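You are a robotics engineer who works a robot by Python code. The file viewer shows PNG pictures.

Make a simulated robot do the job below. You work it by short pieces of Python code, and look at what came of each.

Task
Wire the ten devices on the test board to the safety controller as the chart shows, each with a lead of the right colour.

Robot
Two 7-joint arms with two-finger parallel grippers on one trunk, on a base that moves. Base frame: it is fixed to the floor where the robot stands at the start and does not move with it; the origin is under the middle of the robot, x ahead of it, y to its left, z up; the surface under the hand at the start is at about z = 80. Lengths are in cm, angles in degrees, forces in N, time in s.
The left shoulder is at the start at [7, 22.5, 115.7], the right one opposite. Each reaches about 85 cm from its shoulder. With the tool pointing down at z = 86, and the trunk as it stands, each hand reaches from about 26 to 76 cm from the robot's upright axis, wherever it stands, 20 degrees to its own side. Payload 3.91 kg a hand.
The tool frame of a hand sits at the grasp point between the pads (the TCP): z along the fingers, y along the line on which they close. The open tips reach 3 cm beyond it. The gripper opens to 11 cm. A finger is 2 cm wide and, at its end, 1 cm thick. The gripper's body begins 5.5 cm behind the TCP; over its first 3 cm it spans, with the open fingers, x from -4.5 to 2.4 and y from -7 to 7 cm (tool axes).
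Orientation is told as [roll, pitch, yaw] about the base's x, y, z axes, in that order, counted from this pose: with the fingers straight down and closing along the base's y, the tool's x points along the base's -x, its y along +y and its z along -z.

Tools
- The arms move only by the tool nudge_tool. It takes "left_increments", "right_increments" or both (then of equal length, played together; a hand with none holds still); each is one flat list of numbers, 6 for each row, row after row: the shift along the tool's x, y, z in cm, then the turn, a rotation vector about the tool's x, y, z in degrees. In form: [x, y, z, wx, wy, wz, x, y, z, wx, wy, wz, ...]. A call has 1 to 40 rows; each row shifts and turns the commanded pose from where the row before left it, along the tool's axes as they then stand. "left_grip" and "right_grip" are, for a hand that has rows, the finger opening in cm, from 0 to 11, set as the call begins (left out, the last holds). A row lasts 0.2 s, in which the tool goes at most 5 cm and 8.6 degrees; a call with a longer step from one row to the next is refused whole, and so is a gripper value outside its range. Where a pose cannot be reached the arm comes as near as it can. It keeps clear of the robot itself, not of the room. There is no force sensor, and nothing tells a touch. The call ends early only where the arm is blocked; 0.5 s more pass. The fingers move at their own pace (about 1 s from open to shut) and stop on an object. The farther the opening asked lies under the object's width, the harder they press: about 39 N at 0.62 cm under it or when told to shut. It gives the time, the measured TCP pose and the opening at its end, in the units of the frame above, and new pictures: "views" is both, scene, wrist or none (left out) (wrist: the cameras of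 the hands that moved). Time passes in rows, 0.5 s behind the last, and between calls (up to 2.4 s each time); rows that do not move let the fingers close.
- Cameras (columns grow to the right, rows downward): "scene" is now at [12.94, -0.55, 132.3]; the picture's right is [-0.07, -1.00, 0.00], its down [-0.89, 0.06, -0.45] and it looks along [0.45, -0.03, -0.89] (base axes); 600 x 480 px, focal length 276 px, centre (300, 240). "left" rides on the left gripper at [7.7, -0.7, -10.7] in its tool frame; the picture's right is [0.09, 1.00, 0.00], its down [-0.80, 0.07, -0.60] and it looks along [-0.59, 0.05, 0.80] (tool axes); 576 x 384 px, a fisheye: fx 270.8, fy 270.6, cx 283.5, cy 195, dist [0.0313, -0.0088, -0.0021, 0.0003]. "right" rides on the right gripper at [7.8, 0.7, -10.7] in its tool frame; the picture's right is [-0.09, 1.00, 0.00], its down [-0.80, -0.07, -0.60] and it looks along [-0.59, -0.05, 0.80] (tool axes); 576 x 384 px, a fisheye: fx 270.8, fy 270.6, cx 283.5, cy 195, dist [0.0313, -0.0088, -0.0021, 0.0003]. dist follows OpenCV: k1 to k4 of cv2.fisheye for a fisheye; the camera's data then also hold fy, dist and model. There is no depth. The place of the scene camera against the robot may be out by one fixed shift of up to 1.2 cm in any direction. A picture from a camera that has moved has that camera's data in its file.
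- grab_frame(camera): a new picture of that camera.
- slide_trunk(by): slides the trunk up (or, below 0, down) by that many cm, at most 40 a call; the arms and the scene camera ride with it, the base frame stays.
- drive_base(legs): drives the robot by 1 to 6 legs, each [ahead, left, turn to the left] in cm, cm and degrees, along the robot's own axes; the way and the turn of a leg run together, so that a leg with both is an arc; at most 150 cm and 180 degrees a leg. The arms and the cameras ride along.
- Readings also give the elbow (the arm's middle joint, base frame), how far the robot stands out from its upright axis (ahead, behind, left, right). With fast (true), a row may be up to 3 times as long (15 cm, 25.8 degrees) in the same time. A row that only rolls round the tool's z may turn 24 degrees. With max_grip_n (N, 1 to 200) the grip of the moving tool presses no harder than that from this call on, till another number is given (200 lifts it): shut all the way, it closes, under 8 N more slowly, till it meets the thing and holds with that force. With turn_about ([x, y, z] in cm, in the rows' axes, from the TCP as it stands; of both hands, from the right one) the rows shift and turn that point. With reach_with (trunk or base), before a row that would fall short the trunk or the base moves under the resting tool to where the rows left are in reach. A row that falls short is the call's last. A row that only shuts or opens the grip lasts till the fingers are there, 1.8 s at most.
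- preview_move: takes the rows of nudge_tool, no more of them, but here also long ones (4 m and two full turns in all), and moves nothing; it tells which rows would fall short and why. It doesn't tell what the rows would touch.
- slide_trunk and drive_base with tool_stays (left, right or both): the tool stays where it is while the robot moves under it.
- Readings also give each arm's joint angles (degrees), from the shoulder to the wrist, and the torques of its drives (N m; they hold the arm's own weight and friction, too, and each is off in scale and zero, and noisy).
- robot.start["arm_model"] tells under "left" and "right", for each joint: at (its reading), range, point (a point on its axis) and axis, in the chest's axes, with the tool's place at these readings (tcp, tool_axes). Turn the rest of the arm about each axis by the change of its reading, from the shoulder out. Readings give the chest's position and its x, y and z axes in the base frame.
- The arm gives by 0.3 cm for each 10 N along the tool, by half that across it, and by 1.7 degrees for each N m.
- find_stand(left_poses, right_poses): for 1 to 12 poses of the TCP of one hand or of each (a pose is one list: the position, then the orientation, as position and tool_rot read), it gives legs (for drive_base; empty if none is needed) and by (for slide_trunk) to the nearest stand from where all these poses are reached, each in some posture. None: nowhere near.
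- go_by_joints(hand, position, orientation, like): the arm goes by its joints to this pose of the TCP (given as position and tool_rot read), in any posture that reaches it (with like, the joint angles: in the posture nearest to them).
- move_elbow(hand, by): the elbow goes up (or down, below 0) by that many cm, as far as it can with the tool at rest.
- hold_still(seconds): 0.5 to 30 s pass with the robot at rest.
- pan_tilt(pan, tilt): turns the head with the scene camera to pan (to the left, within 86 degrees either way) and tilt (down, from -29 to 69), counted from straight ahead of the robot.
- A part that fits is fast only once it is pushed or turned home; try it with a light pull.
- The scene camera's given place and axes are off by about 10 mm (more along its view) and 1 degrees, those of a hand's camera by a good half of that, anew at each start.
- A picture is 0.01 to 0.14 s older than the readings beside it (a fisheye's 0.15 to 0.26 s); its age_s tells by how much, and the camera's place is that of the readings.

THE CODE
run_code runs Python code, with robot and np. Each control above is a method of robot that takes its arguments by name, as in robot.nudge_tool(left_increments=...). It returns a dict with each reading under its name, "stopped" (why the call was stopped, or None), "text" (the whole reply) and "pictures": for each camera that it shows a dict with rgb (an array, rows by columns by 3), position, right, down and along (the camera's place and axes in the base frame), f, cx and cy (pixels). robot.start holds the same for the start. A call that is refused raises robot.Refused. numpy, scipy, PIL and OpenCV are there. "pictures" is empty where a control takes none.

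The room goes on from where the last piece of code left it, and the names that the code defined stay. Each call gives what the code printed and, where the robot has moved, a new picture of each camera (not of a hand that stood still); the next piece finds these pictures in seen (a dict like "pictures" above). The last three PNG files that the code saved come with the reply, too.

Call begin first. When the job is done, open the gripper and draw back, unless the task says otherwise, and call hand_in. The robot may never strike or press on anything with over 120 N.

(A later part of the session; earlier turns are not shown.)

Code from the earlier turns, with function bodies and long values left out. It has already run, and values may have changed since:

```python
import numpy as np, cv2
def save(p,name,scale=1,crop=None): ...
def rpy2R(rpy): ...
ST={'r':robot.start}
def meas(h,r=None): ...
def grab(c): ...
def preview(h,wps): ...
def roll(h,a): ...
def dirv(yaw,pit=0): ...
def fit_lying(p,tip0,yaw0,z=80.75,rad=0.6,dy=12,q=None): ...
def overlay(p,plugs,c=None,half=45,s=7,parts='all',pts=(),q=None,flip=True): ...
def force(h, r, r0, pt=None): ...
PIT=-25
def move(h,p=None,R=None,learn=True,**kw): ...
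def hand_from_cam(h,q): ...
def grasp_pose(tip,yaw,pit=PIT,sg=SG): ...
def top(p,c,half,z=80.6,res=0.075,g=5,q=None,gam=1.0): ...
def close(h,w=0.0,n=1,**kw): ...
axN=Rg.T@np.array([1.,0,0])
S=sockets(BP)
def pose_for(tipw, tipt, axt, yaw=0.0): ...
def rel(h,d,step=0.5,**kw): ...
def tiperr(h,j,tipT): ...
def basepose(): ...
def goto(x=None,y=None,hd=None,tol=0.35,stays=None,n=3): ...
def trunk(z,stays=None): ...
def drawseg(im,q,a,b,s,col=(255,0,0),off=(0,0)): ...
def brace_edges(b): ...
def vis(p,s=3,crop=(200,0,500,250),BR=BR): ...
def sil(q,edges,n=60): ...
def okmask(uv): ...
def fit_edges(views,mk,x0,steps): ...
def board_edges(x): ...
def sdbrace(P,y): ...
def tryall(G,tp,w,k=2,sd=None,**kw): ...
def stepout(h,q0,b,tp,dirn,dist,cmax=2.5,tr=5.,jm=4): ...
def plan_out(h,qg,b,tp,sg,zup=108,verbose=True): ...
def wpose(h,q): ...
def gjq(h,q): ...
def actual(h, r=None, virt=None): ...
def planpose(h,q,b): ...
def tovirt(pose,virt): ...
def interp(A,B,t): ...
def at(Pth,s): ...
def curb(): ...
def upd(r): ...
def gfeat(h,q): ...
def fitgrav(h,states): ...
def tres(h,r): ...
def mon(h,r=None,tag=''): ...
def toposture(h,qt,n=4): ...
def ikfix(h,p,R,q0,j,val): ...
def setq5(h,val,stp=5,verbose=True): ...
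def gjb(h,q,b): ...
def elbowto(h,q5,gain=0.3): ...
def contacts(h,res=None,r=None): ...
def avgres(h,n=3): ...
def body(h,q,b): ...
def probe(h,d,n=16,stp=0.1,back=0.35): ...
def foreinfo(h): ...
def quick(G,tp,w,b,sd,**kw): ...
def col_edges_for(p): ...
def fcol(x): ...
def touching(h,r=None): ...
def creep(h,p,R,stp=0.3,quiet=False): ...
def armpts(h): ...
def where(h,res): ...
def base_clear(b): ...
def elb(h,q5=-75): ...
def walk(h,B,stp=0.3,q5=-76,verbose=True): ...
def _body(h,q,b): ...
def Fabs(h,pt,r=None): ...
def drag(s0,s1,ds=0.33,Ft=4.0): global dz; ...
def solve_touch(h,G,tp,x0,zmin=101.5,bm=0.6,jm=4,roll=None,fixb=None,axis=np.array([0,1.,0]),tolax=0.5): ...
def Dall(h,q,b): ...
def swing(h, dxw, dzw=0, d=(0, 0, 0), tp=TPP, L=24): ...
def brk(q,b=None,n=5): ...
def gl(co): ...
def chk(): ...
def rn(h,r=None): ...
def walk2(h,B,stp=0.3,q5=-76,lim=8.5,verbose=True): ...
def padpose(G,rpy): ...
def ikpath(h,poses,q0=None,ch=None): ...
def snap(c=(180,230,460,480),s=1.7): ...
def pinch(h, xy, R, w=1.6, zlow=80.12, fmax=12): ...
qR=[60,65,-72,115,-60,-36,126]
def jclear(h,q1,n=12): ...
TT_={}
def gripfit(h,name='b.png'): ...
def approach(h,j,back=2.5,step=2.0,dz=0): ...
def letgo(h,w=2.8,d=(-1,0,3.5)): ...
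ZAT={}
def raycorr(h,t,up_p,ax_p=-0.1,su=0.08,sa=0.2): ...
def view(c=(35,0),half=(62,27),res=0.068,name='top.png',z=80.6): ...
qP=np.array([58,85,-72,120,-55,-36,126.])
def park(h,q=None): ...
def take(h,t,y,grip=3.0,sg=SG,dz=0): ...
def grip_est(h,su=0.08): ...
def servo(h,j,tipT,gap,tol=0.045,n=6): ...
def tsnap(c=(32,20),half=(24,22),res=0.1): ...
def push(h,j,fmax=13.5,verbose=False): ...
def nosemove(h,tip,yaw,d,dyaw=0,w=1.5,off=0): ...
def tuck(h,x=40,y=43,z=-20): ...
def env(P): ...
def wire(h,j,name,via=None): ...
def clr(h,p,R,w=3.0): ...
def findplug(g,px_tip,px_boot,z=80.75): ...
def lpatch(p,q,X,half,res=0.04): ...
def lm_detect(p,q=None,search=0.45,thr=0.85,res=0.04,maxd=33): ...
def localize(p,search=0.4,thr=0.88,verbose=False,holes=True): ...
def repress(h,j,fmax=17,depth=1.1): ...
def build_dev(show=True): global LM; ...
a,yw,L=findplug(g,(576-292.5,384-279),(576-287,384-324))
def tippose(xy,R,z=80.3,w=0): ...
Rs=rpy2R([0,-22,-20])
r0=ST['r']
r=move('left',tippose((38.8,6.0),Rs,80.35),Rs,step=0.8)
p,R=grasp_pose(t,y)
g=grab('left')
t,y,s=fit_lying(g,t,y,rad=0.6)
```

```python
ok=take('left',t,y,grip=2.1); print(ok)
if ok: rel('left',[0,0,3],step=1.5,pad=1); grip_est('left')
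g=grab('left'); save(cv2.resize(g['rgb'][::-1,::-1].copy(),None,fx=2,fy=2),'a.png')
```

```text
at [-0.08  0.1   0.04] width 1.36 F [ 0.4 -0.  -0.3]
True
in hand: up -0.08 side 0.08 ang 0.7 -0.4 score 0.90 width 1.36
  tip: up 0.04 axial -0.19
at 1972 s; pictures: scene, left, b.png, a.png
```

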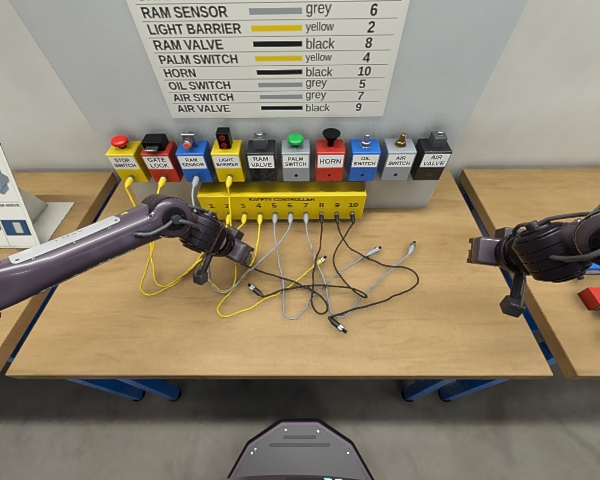

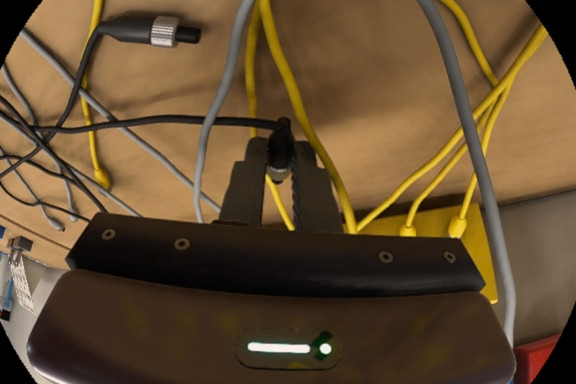

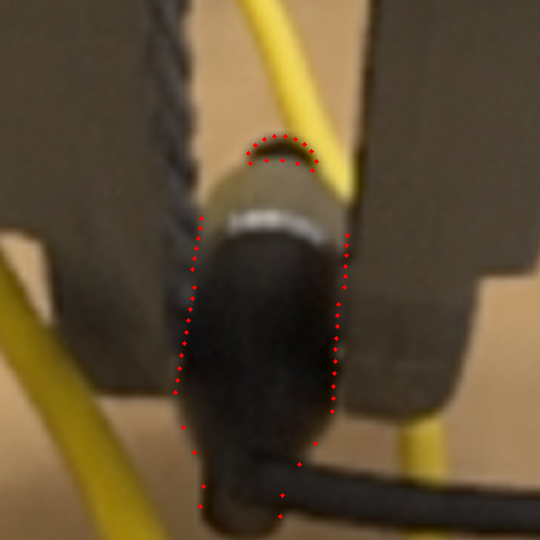

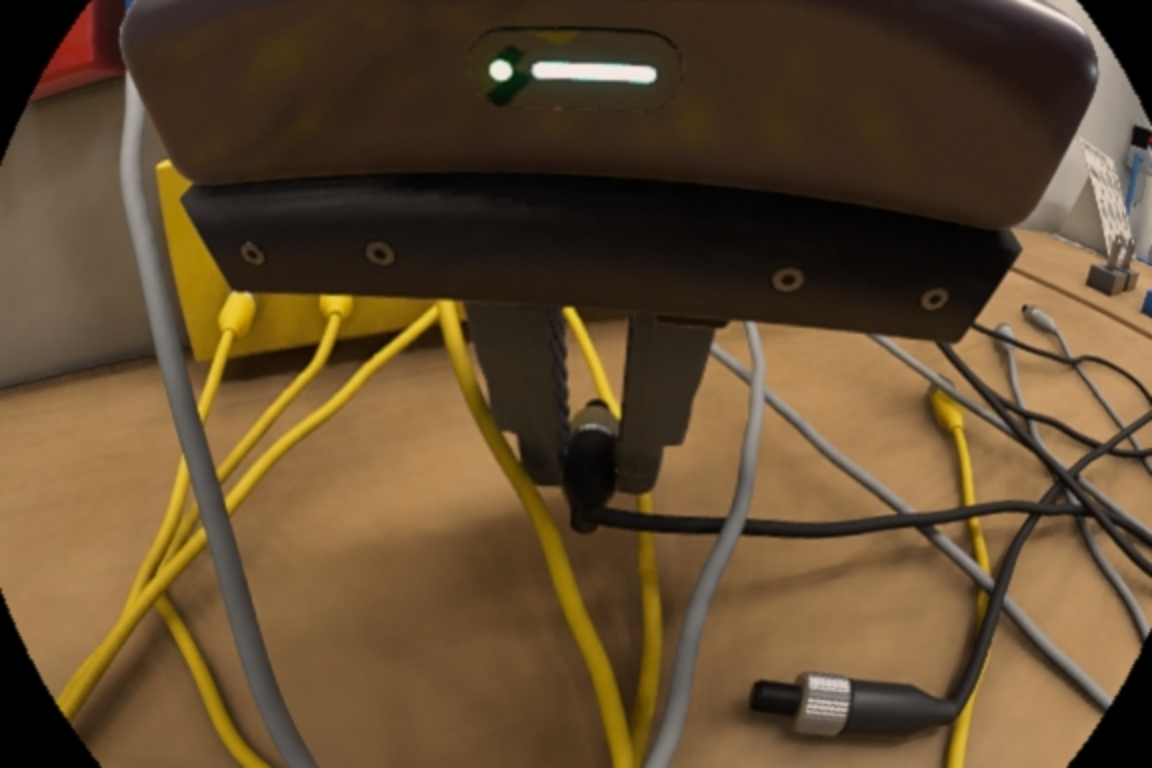

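```python
r0=ST['r']
move('left',(37,7,93),[0,PIT,-12],step=1.2); mon('left')
move('left',(40,5,101.3),[0,PIT,0],step=1.2); mon('left')
p,R=pose_for(S[14]-[2.5,0,0],TT_['left'],axN); r=preview('left',[(p+[5,0,0],R)])
gs=grab('scene'); save(cv2.resize(gs['rgb'][150:380,150:450],None,fx=4,fy=4,interpolation=cv2.INTER_CUBIC),'a.png')
```

```text
[ 60  35 -71  92 -67 -38 118] res [ 0.4 -0.5  0.1 -0.4 -0.1  0.1 -0.1] []
 [ 77  27 -77  86 -81 -33 143] res [-0.3 -0.2  0.3 -0.2 -0.  -0.1 -0. ] []
every row is in reach
at 1976 s; pictures: scene, left, a.png
```

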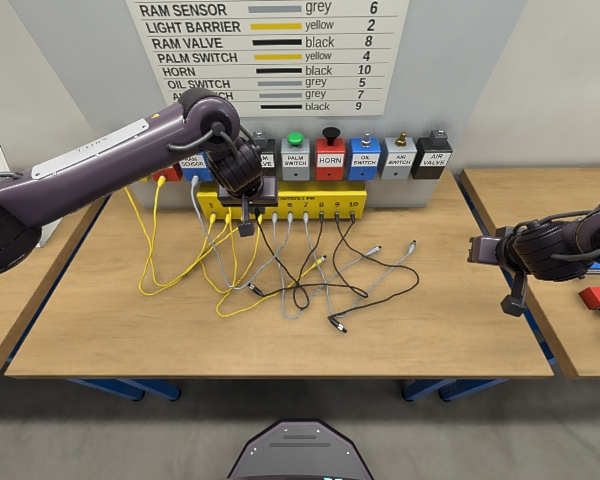

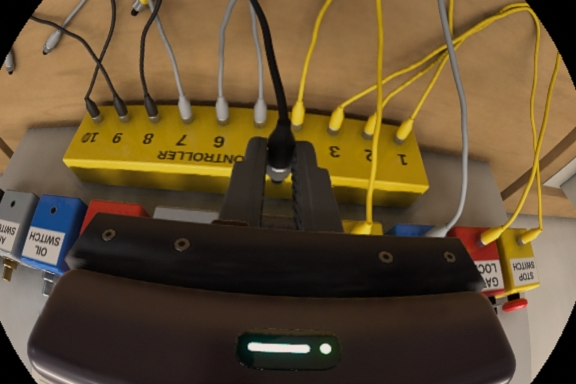

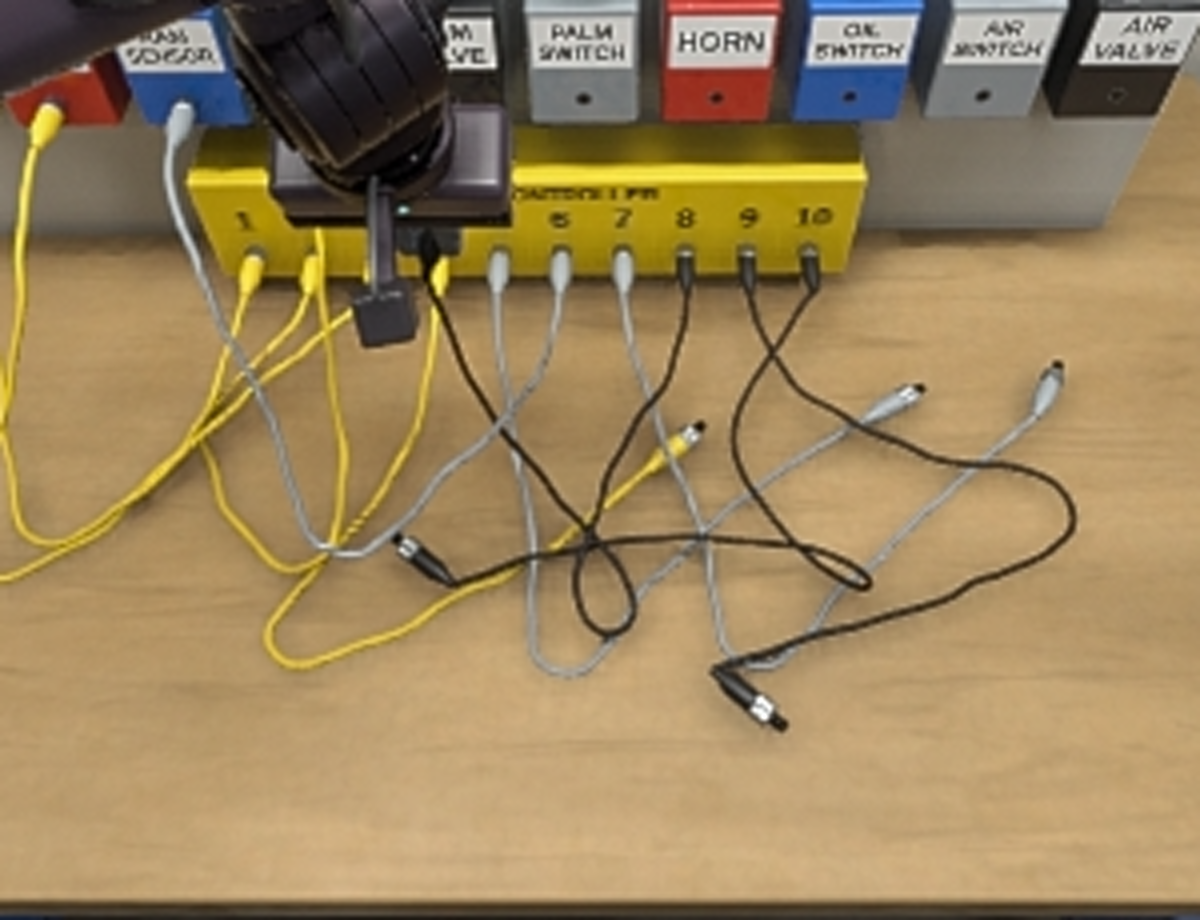

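```python
ok=wire('left',14,'K2',via=[(42,5,101.3)]); print(ok)
g=grab('left'); save(cv2.resize(g['rgb'][::-1,::-1].copy(),None,fx=2,fy=2),'a.png')
```

```text
[ 81  19 -81  65 -72 -27 129] res [ 0.1  0.2  0.3 -0.1  0.   0.1 -0. ] []
in hand: up -0.04 side 0.04 ang 0.2 -0.4 score 0.43 width 1.36
  tip: up 0.05 axial -0.15
   [-2.35 -0.14 -0.04] n14 [-1.37  0.14  0.04] n14 [-1.47  0.04  0.06] n14
   [-1.47  0.04  0.06] n14 [-0.31  0.04 -0.05] n14 [-0.31  0.07 -0.04] n14 [-0.32  0.06 -0.03] n14 [-0.26 -0.08 -0.04] n14 [-0.3   0.06 -0.01] n14
-0.15:-0.22/0 -0.00:-0.04/0 0.15:0.09/0 0.30:0.21/2 0.45:0.32/3 0.60:0.34/2 0.75:0.51/3 0.90:0.53/4 1.05:0.59/6 1.20:0.67/7 1.35:0.86/6 1.50:1.06/7 1.65:1.11/8 1.80:1.11/11 1.95:1.11/14 | lateral [-0.02  0.01] [-0.3 -5.9] n 14
pull 1.21:1.11/5.1 1.01:1.11/2.2 0.86:1.11/-2.0 0.71:1.11/-3.9 HELD
reseat [ 1.11 -0.01  0.01] [-8.  -0.1 -5.4]
True
at 1996 s; pictures: scene, left, b.png, a.png
```

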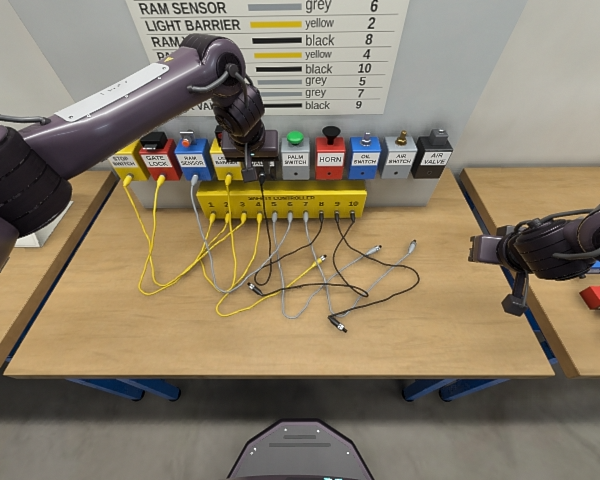

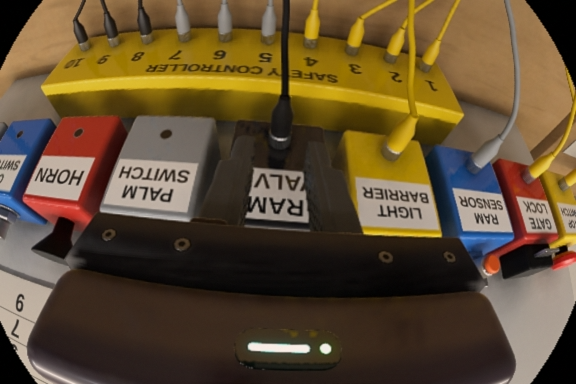

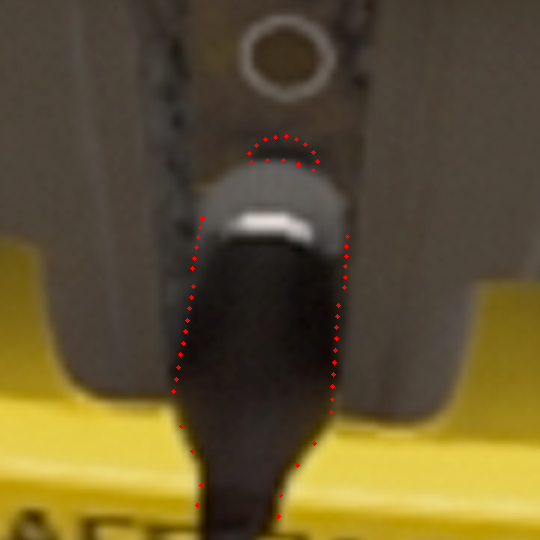

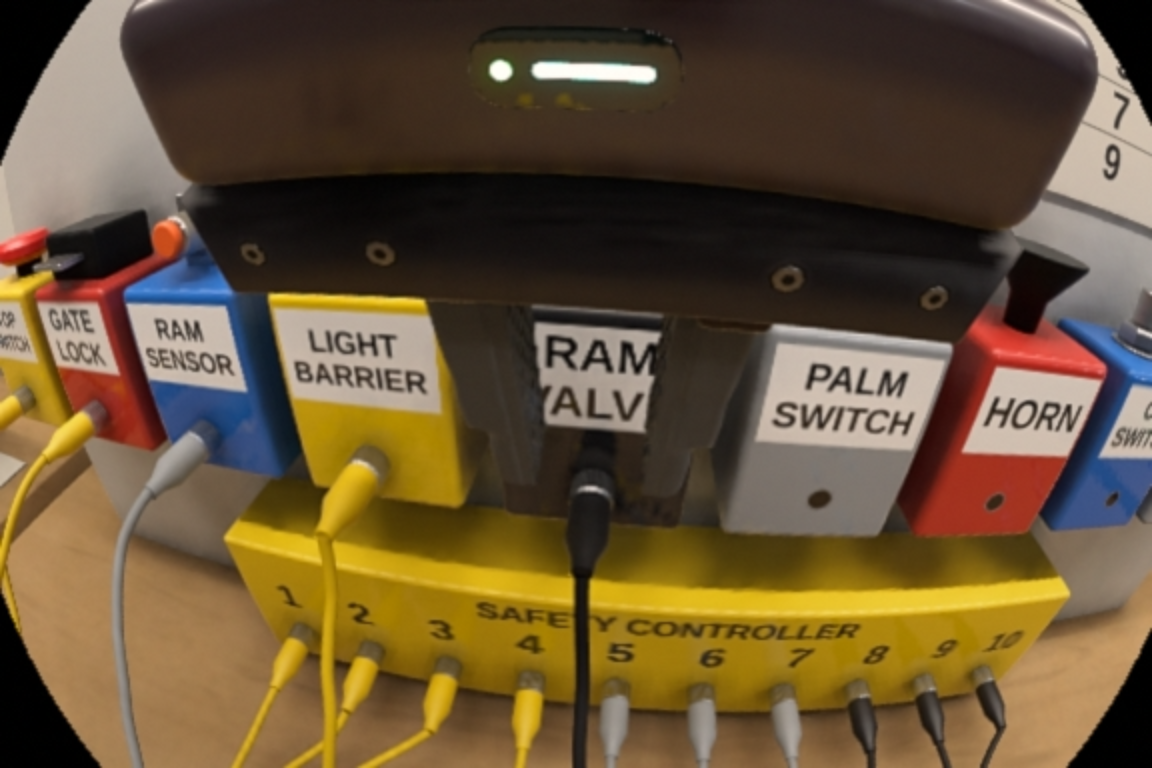

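```python
move('left',(40,5,107),[0,PIT-3,-3]); move('left',(33,8,104),[0,PIT-3,-10])
goto(-19,-20,0); gjq('left',np.array(qR,float))
gs=view((38,-12),(36,24),0.06)
move('left',(36,-7,93),[0,PIT,-45],grip=2.6,pad=2); mon('left')
g=grab('left'); t,y,s=fit_lying(g,(40.4,-11.7),-45,rad=0.8); print(t,y,s)
save(cv2.resize(g['rgb'][::-1,::-1].copy(),None,fx=2,fy=2),'a.png'); save(overlay(g,[(t,dirv(y))],half=70,s=4),'b.png')
```

```text
base [-19.22 -19.78   0.2 ]
 [ 62  43 -73  93 -61 -18  82] res [-1.  -0.5 -0.1 -0.2  0.  -0.   0. ] []
[ 40.43 -11.86  80.75] -46.837956535026706 0.5451881269512692
at 2006 s; pictures: scene, right, left, top.png, a.png, b.png
```

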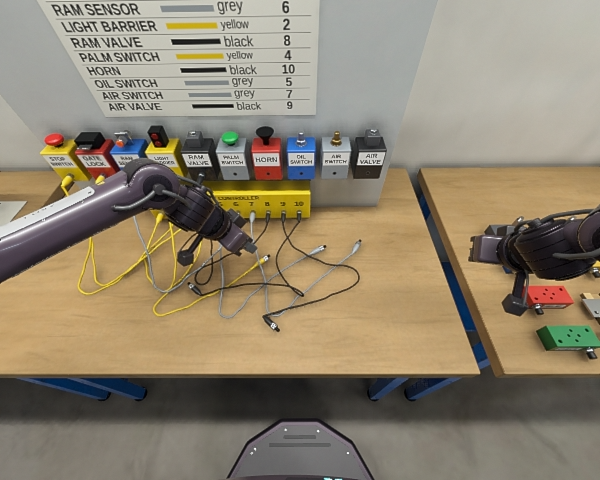

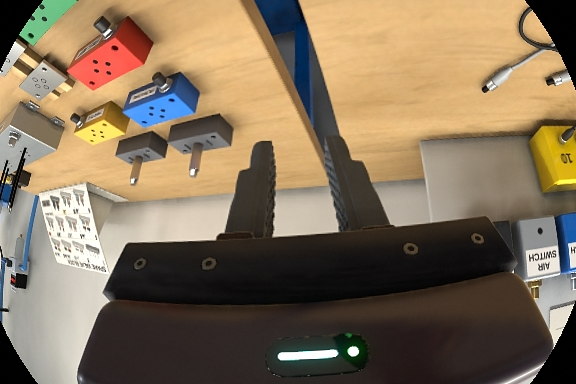

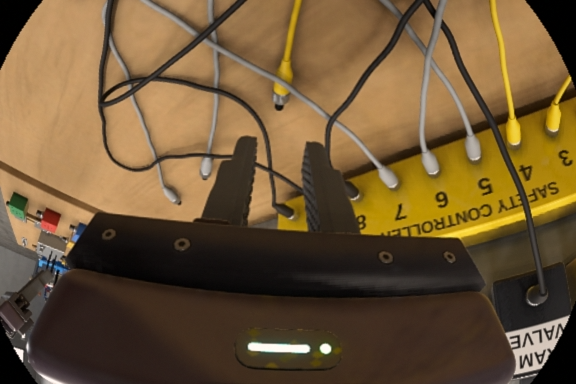

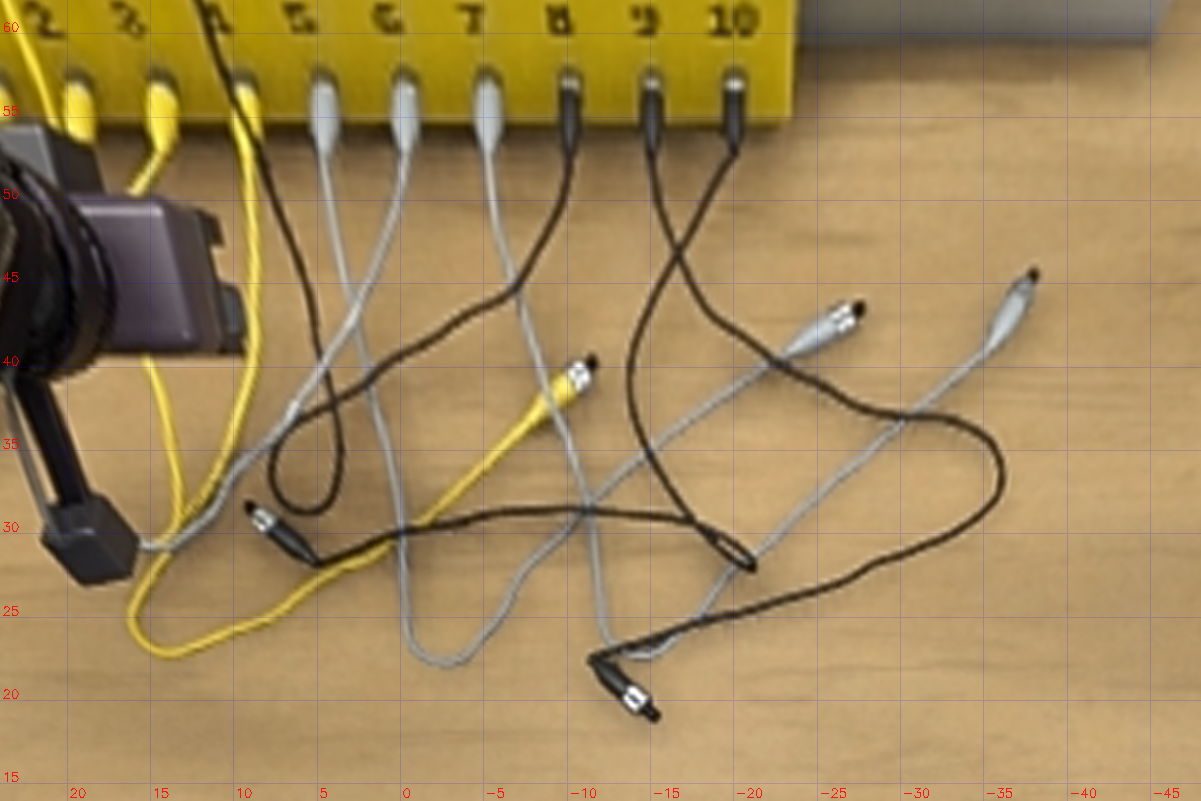

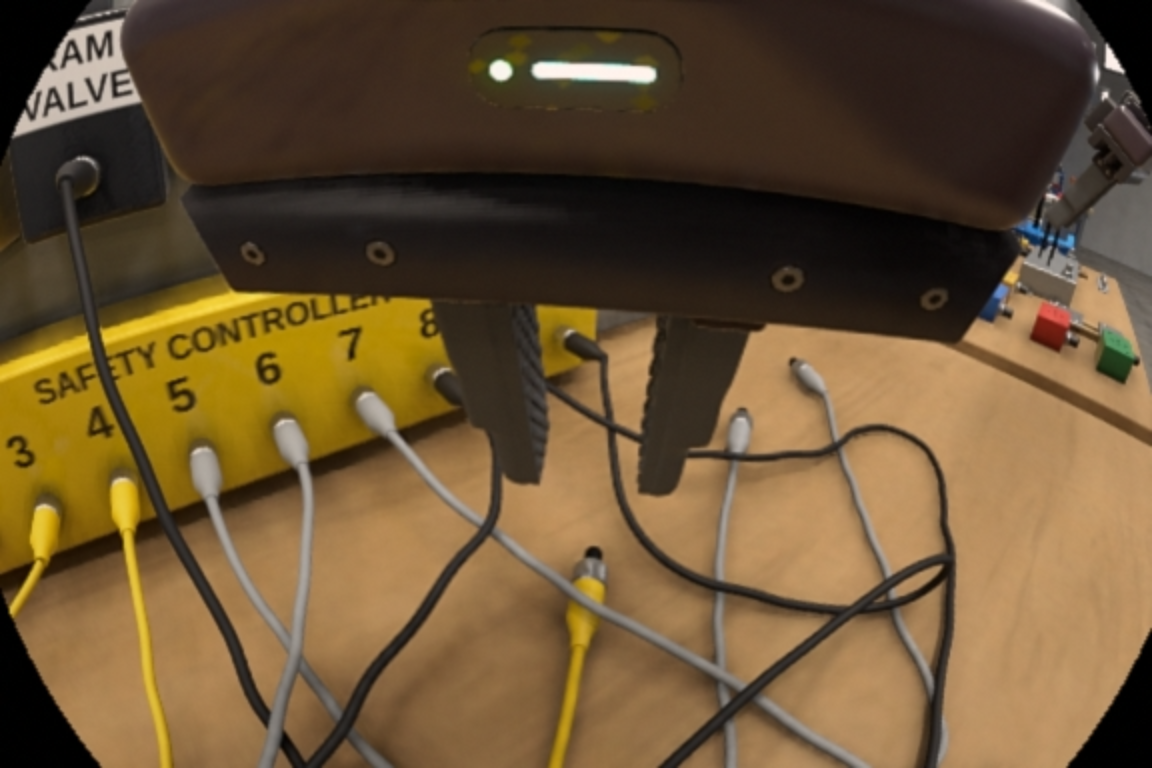

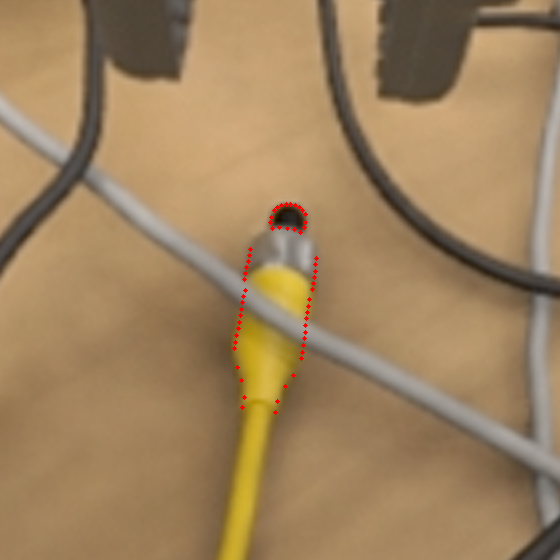

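```python
Rs=rpy2R([0,-10,-47]); c_=t-7.0*dirv(y)
move('left',tippose(c_,Rs,85,1.6),Rs,grip=1.6,pad=2); g=grab('left'); save(top(g,(36,-7),(7,7),z=80.3,res=0.025,g=1,gam=0.8),'b.png'); print(c_)
ok=pinch('left',c_[:2],Rs,w=1.7); print(ok)
if ok and 0.25<ST['r']['left_width']<0.6:
    rel('left',np.r_[-4.8*dirv(y)[:2],0.25],step=0.8,pad=1); close('left',2.0,max_grip_n=200); rel('left',[0,0,3],step=1.5)
    t2=t-4.8*dirv(y); p,R=grasp_pose(t2,y); move('left',p+[0,0,4]+1.0*dirv(y),R,grip=2.4,pad=2); g=grab('left'); t,y,s=fit_lying(g,t2,y,rad=1.0); print(t,y,s); save(overlay(g,[(t,dirv(y))],half=90,s=4),'a.png')
```

```text
[35.65 -6.76 80.75]
down [0.02 0.03 0.09] [-0.3  0.2  0.7]
width 0.44
True
[37.7  -8.78 80.75] -42.165680615718635 0.5584928038526937
at 2019 s; pictures: scene, left, b.png, a.png
```

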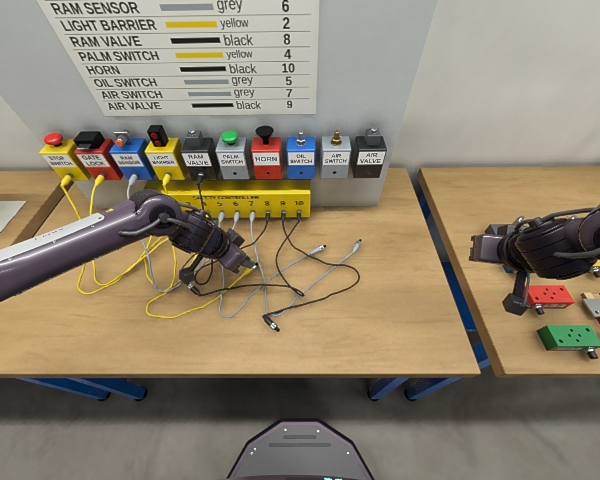

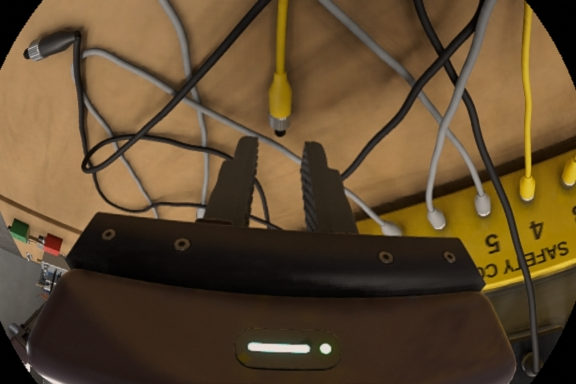

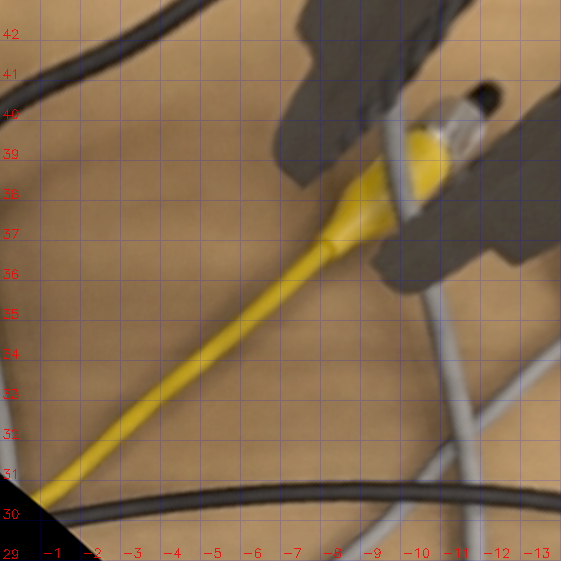

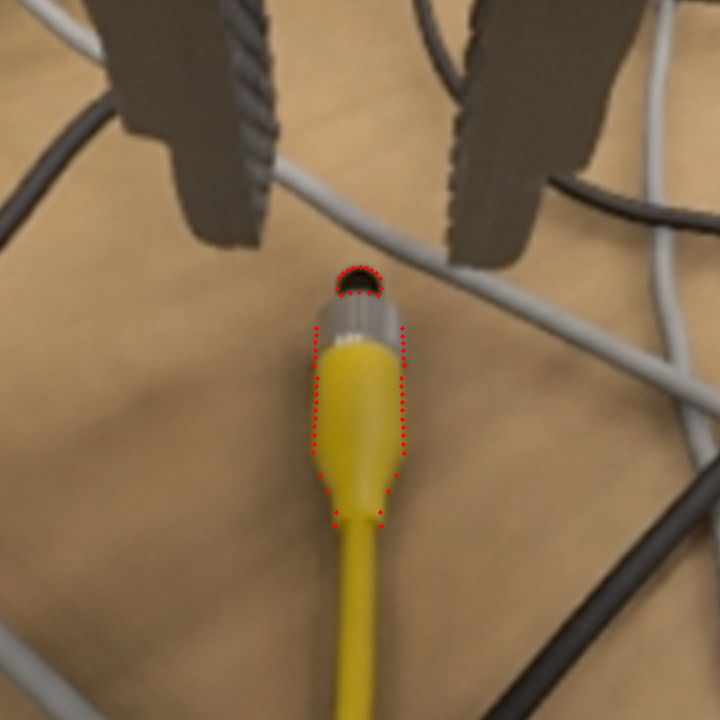

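```python
Y4=(t.copy(),y)
move('left',(32,-4,98),[0,PIT,-30]); gjq('left',qP)
print(actual('left',virt=[-20,14,0,129]))
goto(-20,14,0); gjq('right',np.array(qR,float))
gs=view((36,0),(30,22),0.06)
move('right',(27,3.5,93),[0,PIT,48],grip=2.6,pad=2); mon('right')
g=grab('right'); t,y,s=fit_lying(g,(31.7,9.0),48,rad=1.0); print(t,y,s)
save(cv2.resize(g['rgb'][::-1,::-1].copy(),None,fx=2,fy=2),'a.png'); save(overlay(g,[(t,dirv(y))],half=70,s=4),'b.png')
```

```text
{}
base [-20.07  14.19   0.2 ]
 [ 59  50 -76 111 -60 -24  89] res [-0.6 -0.4 -0.3 -0.1  0.1 -0.  -0.1] []
[31.56  9.36 80.75] 49.78521670650203 0.6726932536378549
at 2030 s; pictures: scene, right, left, top.png, a.png, b.png
```

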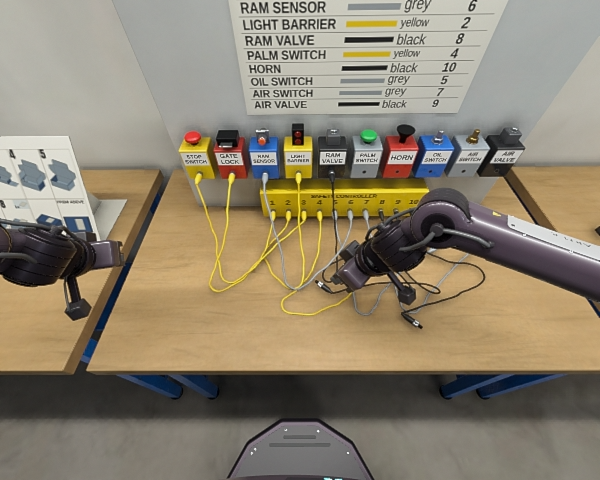

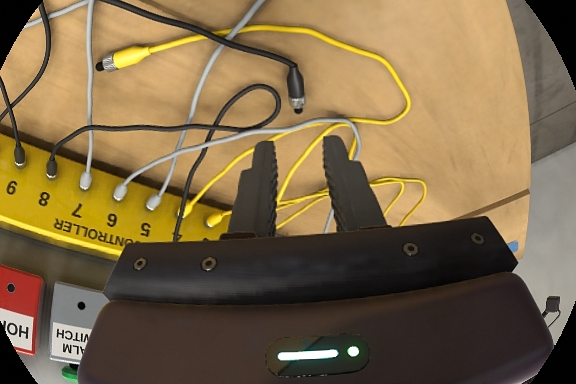

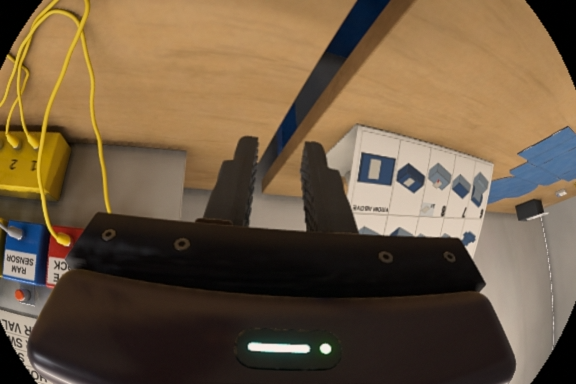

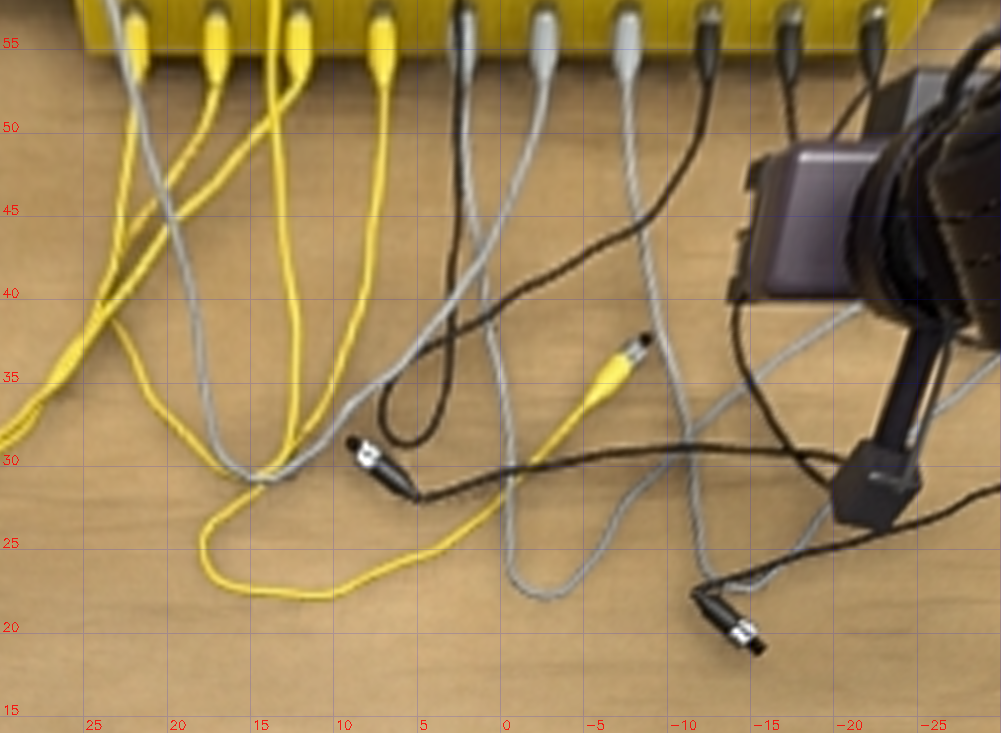

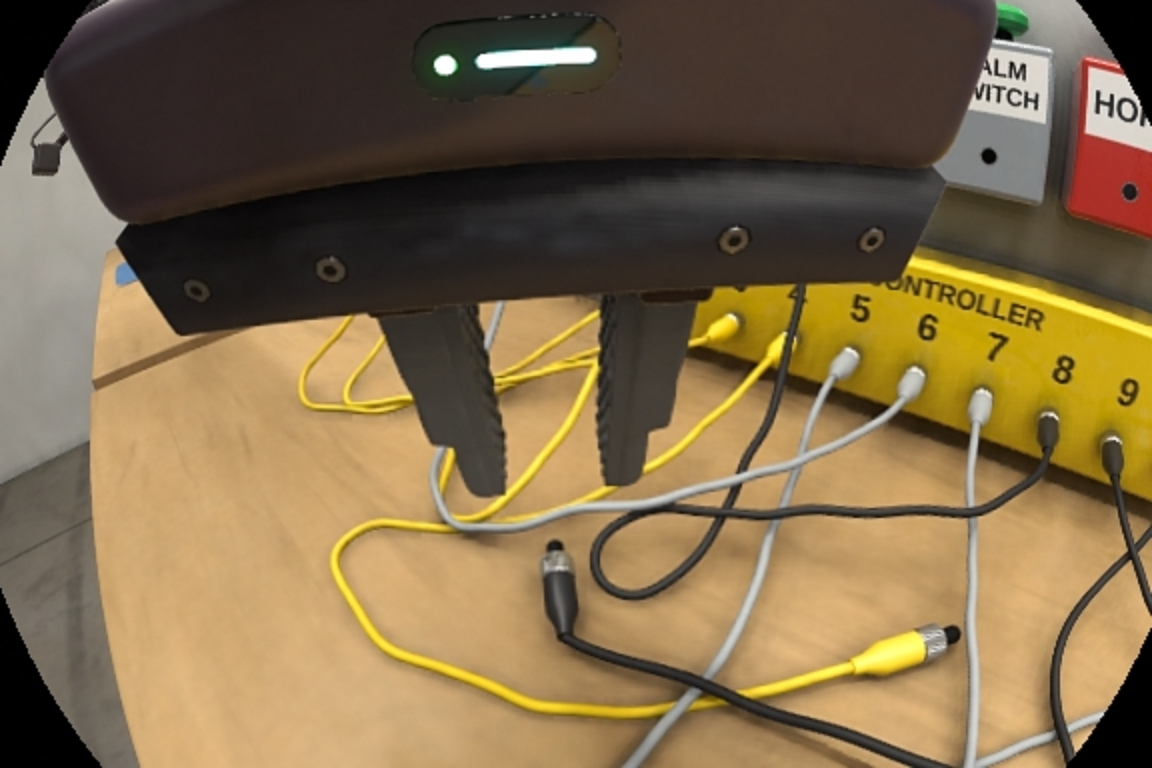

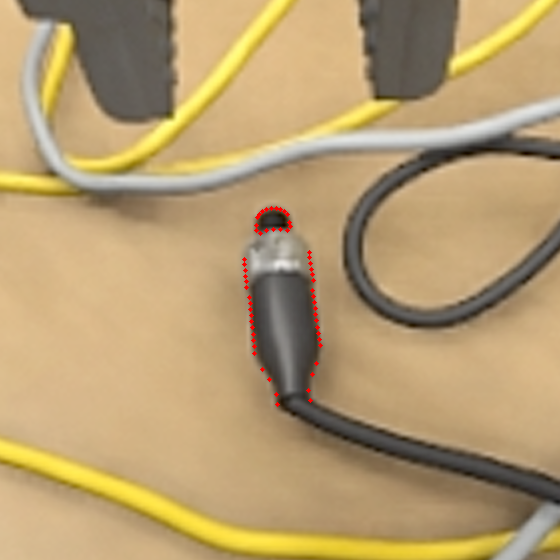

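```python
p,R=grasp_pose(t,y); move('right',p+[0,0,3.5],R,grip=2.0,pad=2); g=grab('right'); mon('right')
t,y,s=fit_lying(g,t,y,rad=0.4); print(t,y,s)
save(overlay(g,[(t,dirv(y))],half=80,s=4),'a.png'); save(top(g,(31,7),(7,7),z=80.3,res=0.025,g=1,gam=0.8),'b.png')
```

```text
[ 55  42 -79  98 -52 -26  80] res [-0.  -1.3 -0.2 -0.2 -0.1  0.1 -0. ] []
[31.59  9.27 80.75] 50.36721747032218 0.6198352950322987
at 2031 s; pictures: scene, right, a.png, b.png
```

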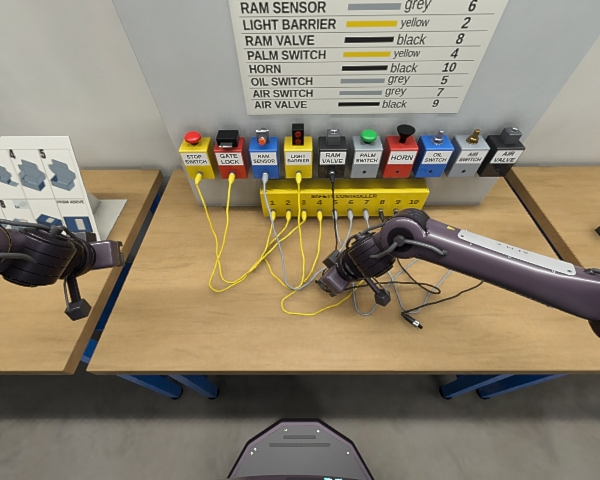

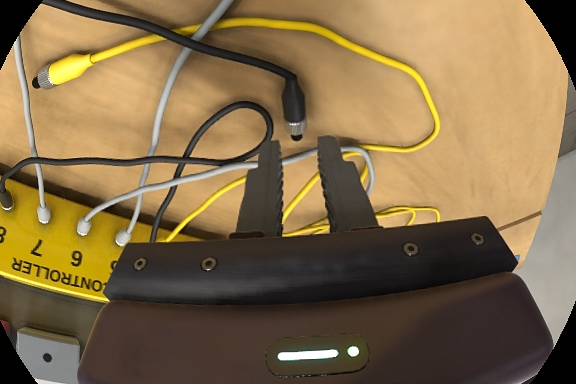

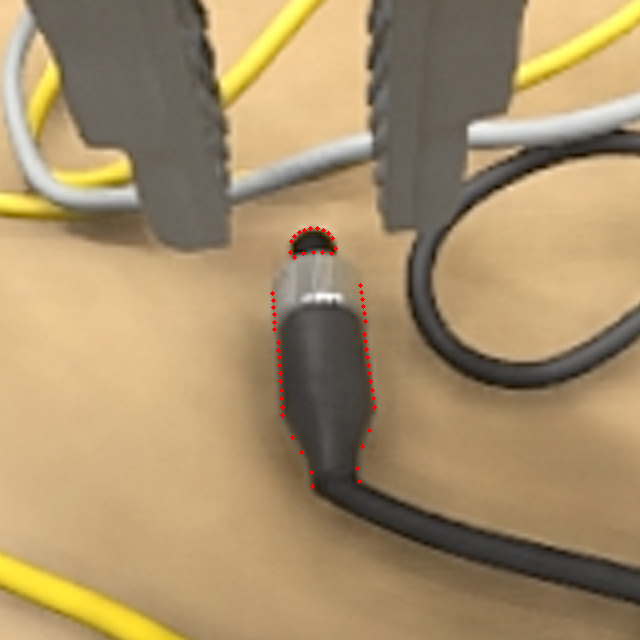

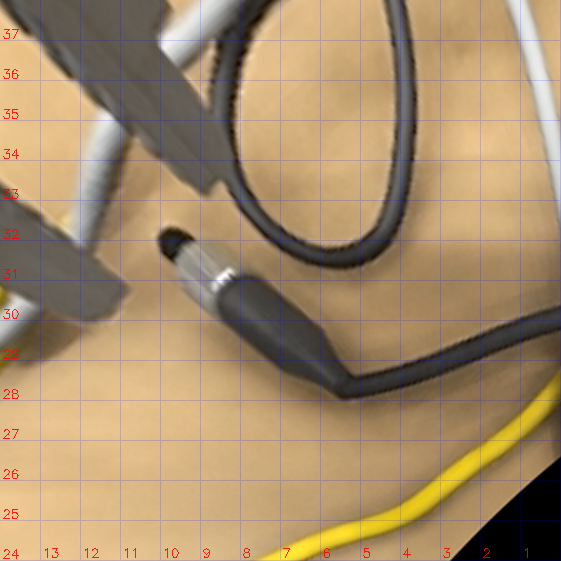

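```python
def take2(h,t,y,grip=2.0,back=1.0):
    p,R=grasp_pose(t,y); b=-back*dirv(y)
    move(h,p+b+[0,0,2.2],R,grip=grip,pad=1); r0=move(h,p+b+[0,0,1.2],R,pad=1); r=move(h,p+b+[0,0,0.1],R,step=0.5); F=force(h,r,r0); print('down',(meas(h)[0]-p-b).round(2),F.round(1))
    if F[2]>4: return False
    r=move(h,p,R,step=0.4,learn=False); F=force(h,r,r0)
    r=close(h,0,max_grip_n=200); e=meas(h)[0]-p; ZAT[h]=e[2]; print('at',e,'width',r[h+'_width'],'F',F.round(1),force(h,r,r0).round(1)); return abs(r[h+'_width']-1.37)<0.12
ok=take2('right',t,y); print(ok)
if ok: rel('right',[0,0,4],step=1.5,pad=1); grip_est('right')
g=grab('right'); save(cv2.resize(g['rgb'][::-1,::-1].copy(),None,fx=2,fy=2),'a.png')
```

```text
down [-0.12 -0.05  0.16] [-0.8 -0.1  0.8]
at [0.   0.04 0.14] width 1.35 F [-0.4 -0.2  0.5] [-0.2  0.1 -0. ]
True
in hand: up 0.03 side 0.10 ang -0.0 -1.0 score 1.18 width 1.35
  tip: up -0.00 axial 0.05
at 2036 s; pictures: scene, right, b.png, a.png
```

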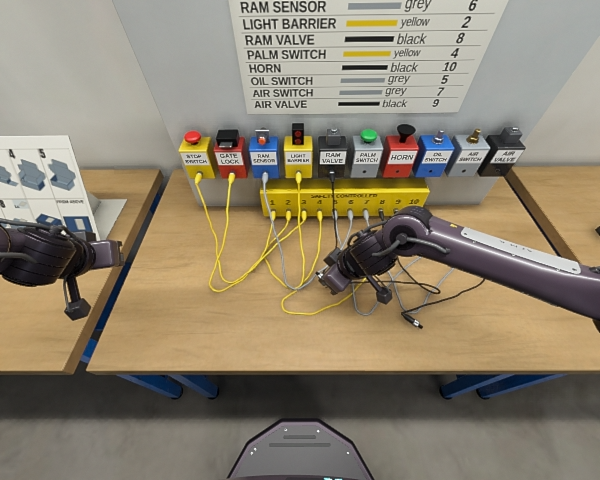

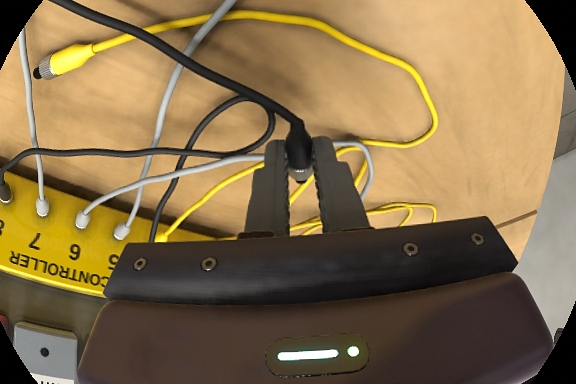

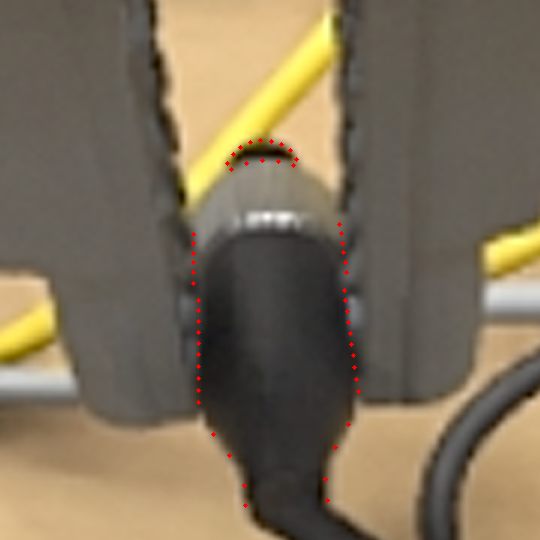

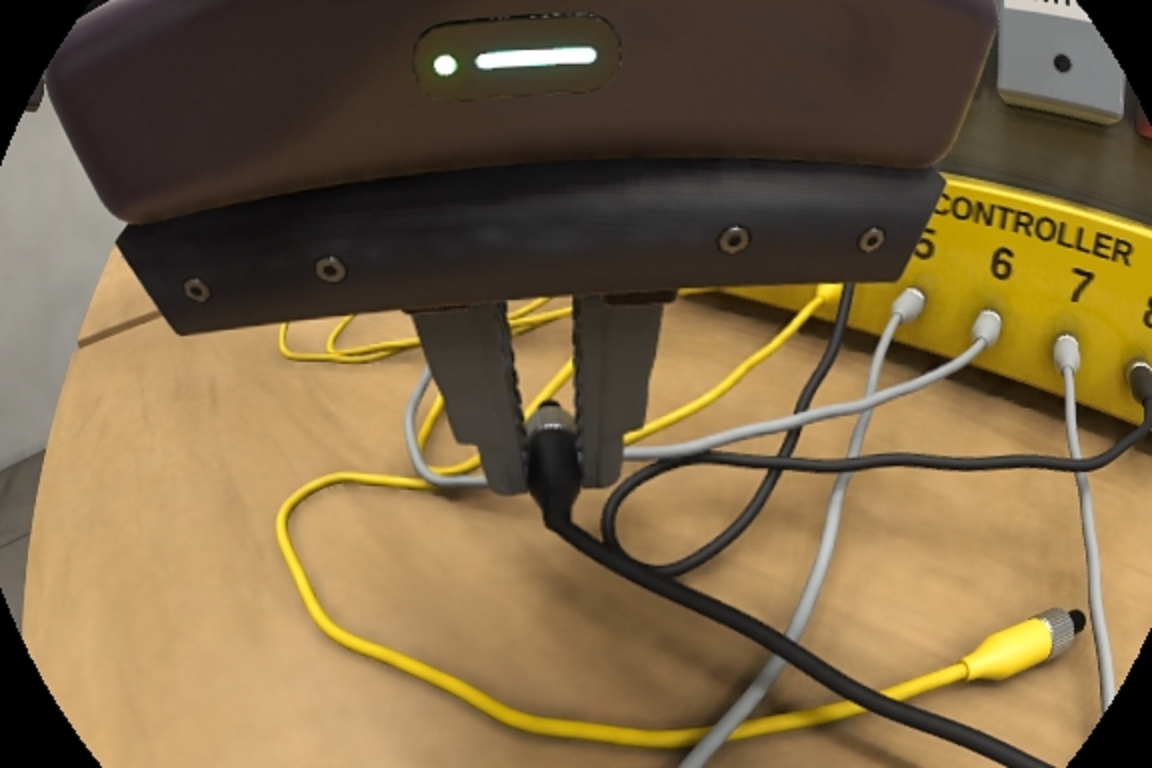

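```python
move('right',(28,2,96),[0,PIT,30],step=1.2)
move('right',(31,-3,102),[0,PIT-3,8],step=1.2); mon('right')
goto(-18,4,0); print(meas('right')[0])
move('right',(38,-12.2,101.3),[0,PIT,0],step=1.2); mon('right')
p,R=pose_for(S[16]-[2.5,0,0],TT_['right'],axN); print(clr('right',p+[3.7,0,0],R)); r=preview('right',[(p+[5,0,0],R)])
gs=grab('scene'); save(cv2.resize(gs['rgb'][150:380,200:500],None,fx=4,fy=4,interpolation=cv2.INTER_CUBIC),'a.png')
```

```text
[ 71  52 -73 115 -78 -32 138] res [ 0.5 -0.8 -0.1  0.2 -0.1 -0.   0. ] []
base [-18.07   3.87   0.3 ]
[ 33.12 -13.07 101.94]
 [ 82  42 -84 101 -78 -27 145] res [ 0.2  0.4  0.1  0.2 -0.1 -0.1  0. ] []
{'dev-tip': 0.6}
every row is in reach
at 2046 s; pictures: scene, right, left, a.png
```

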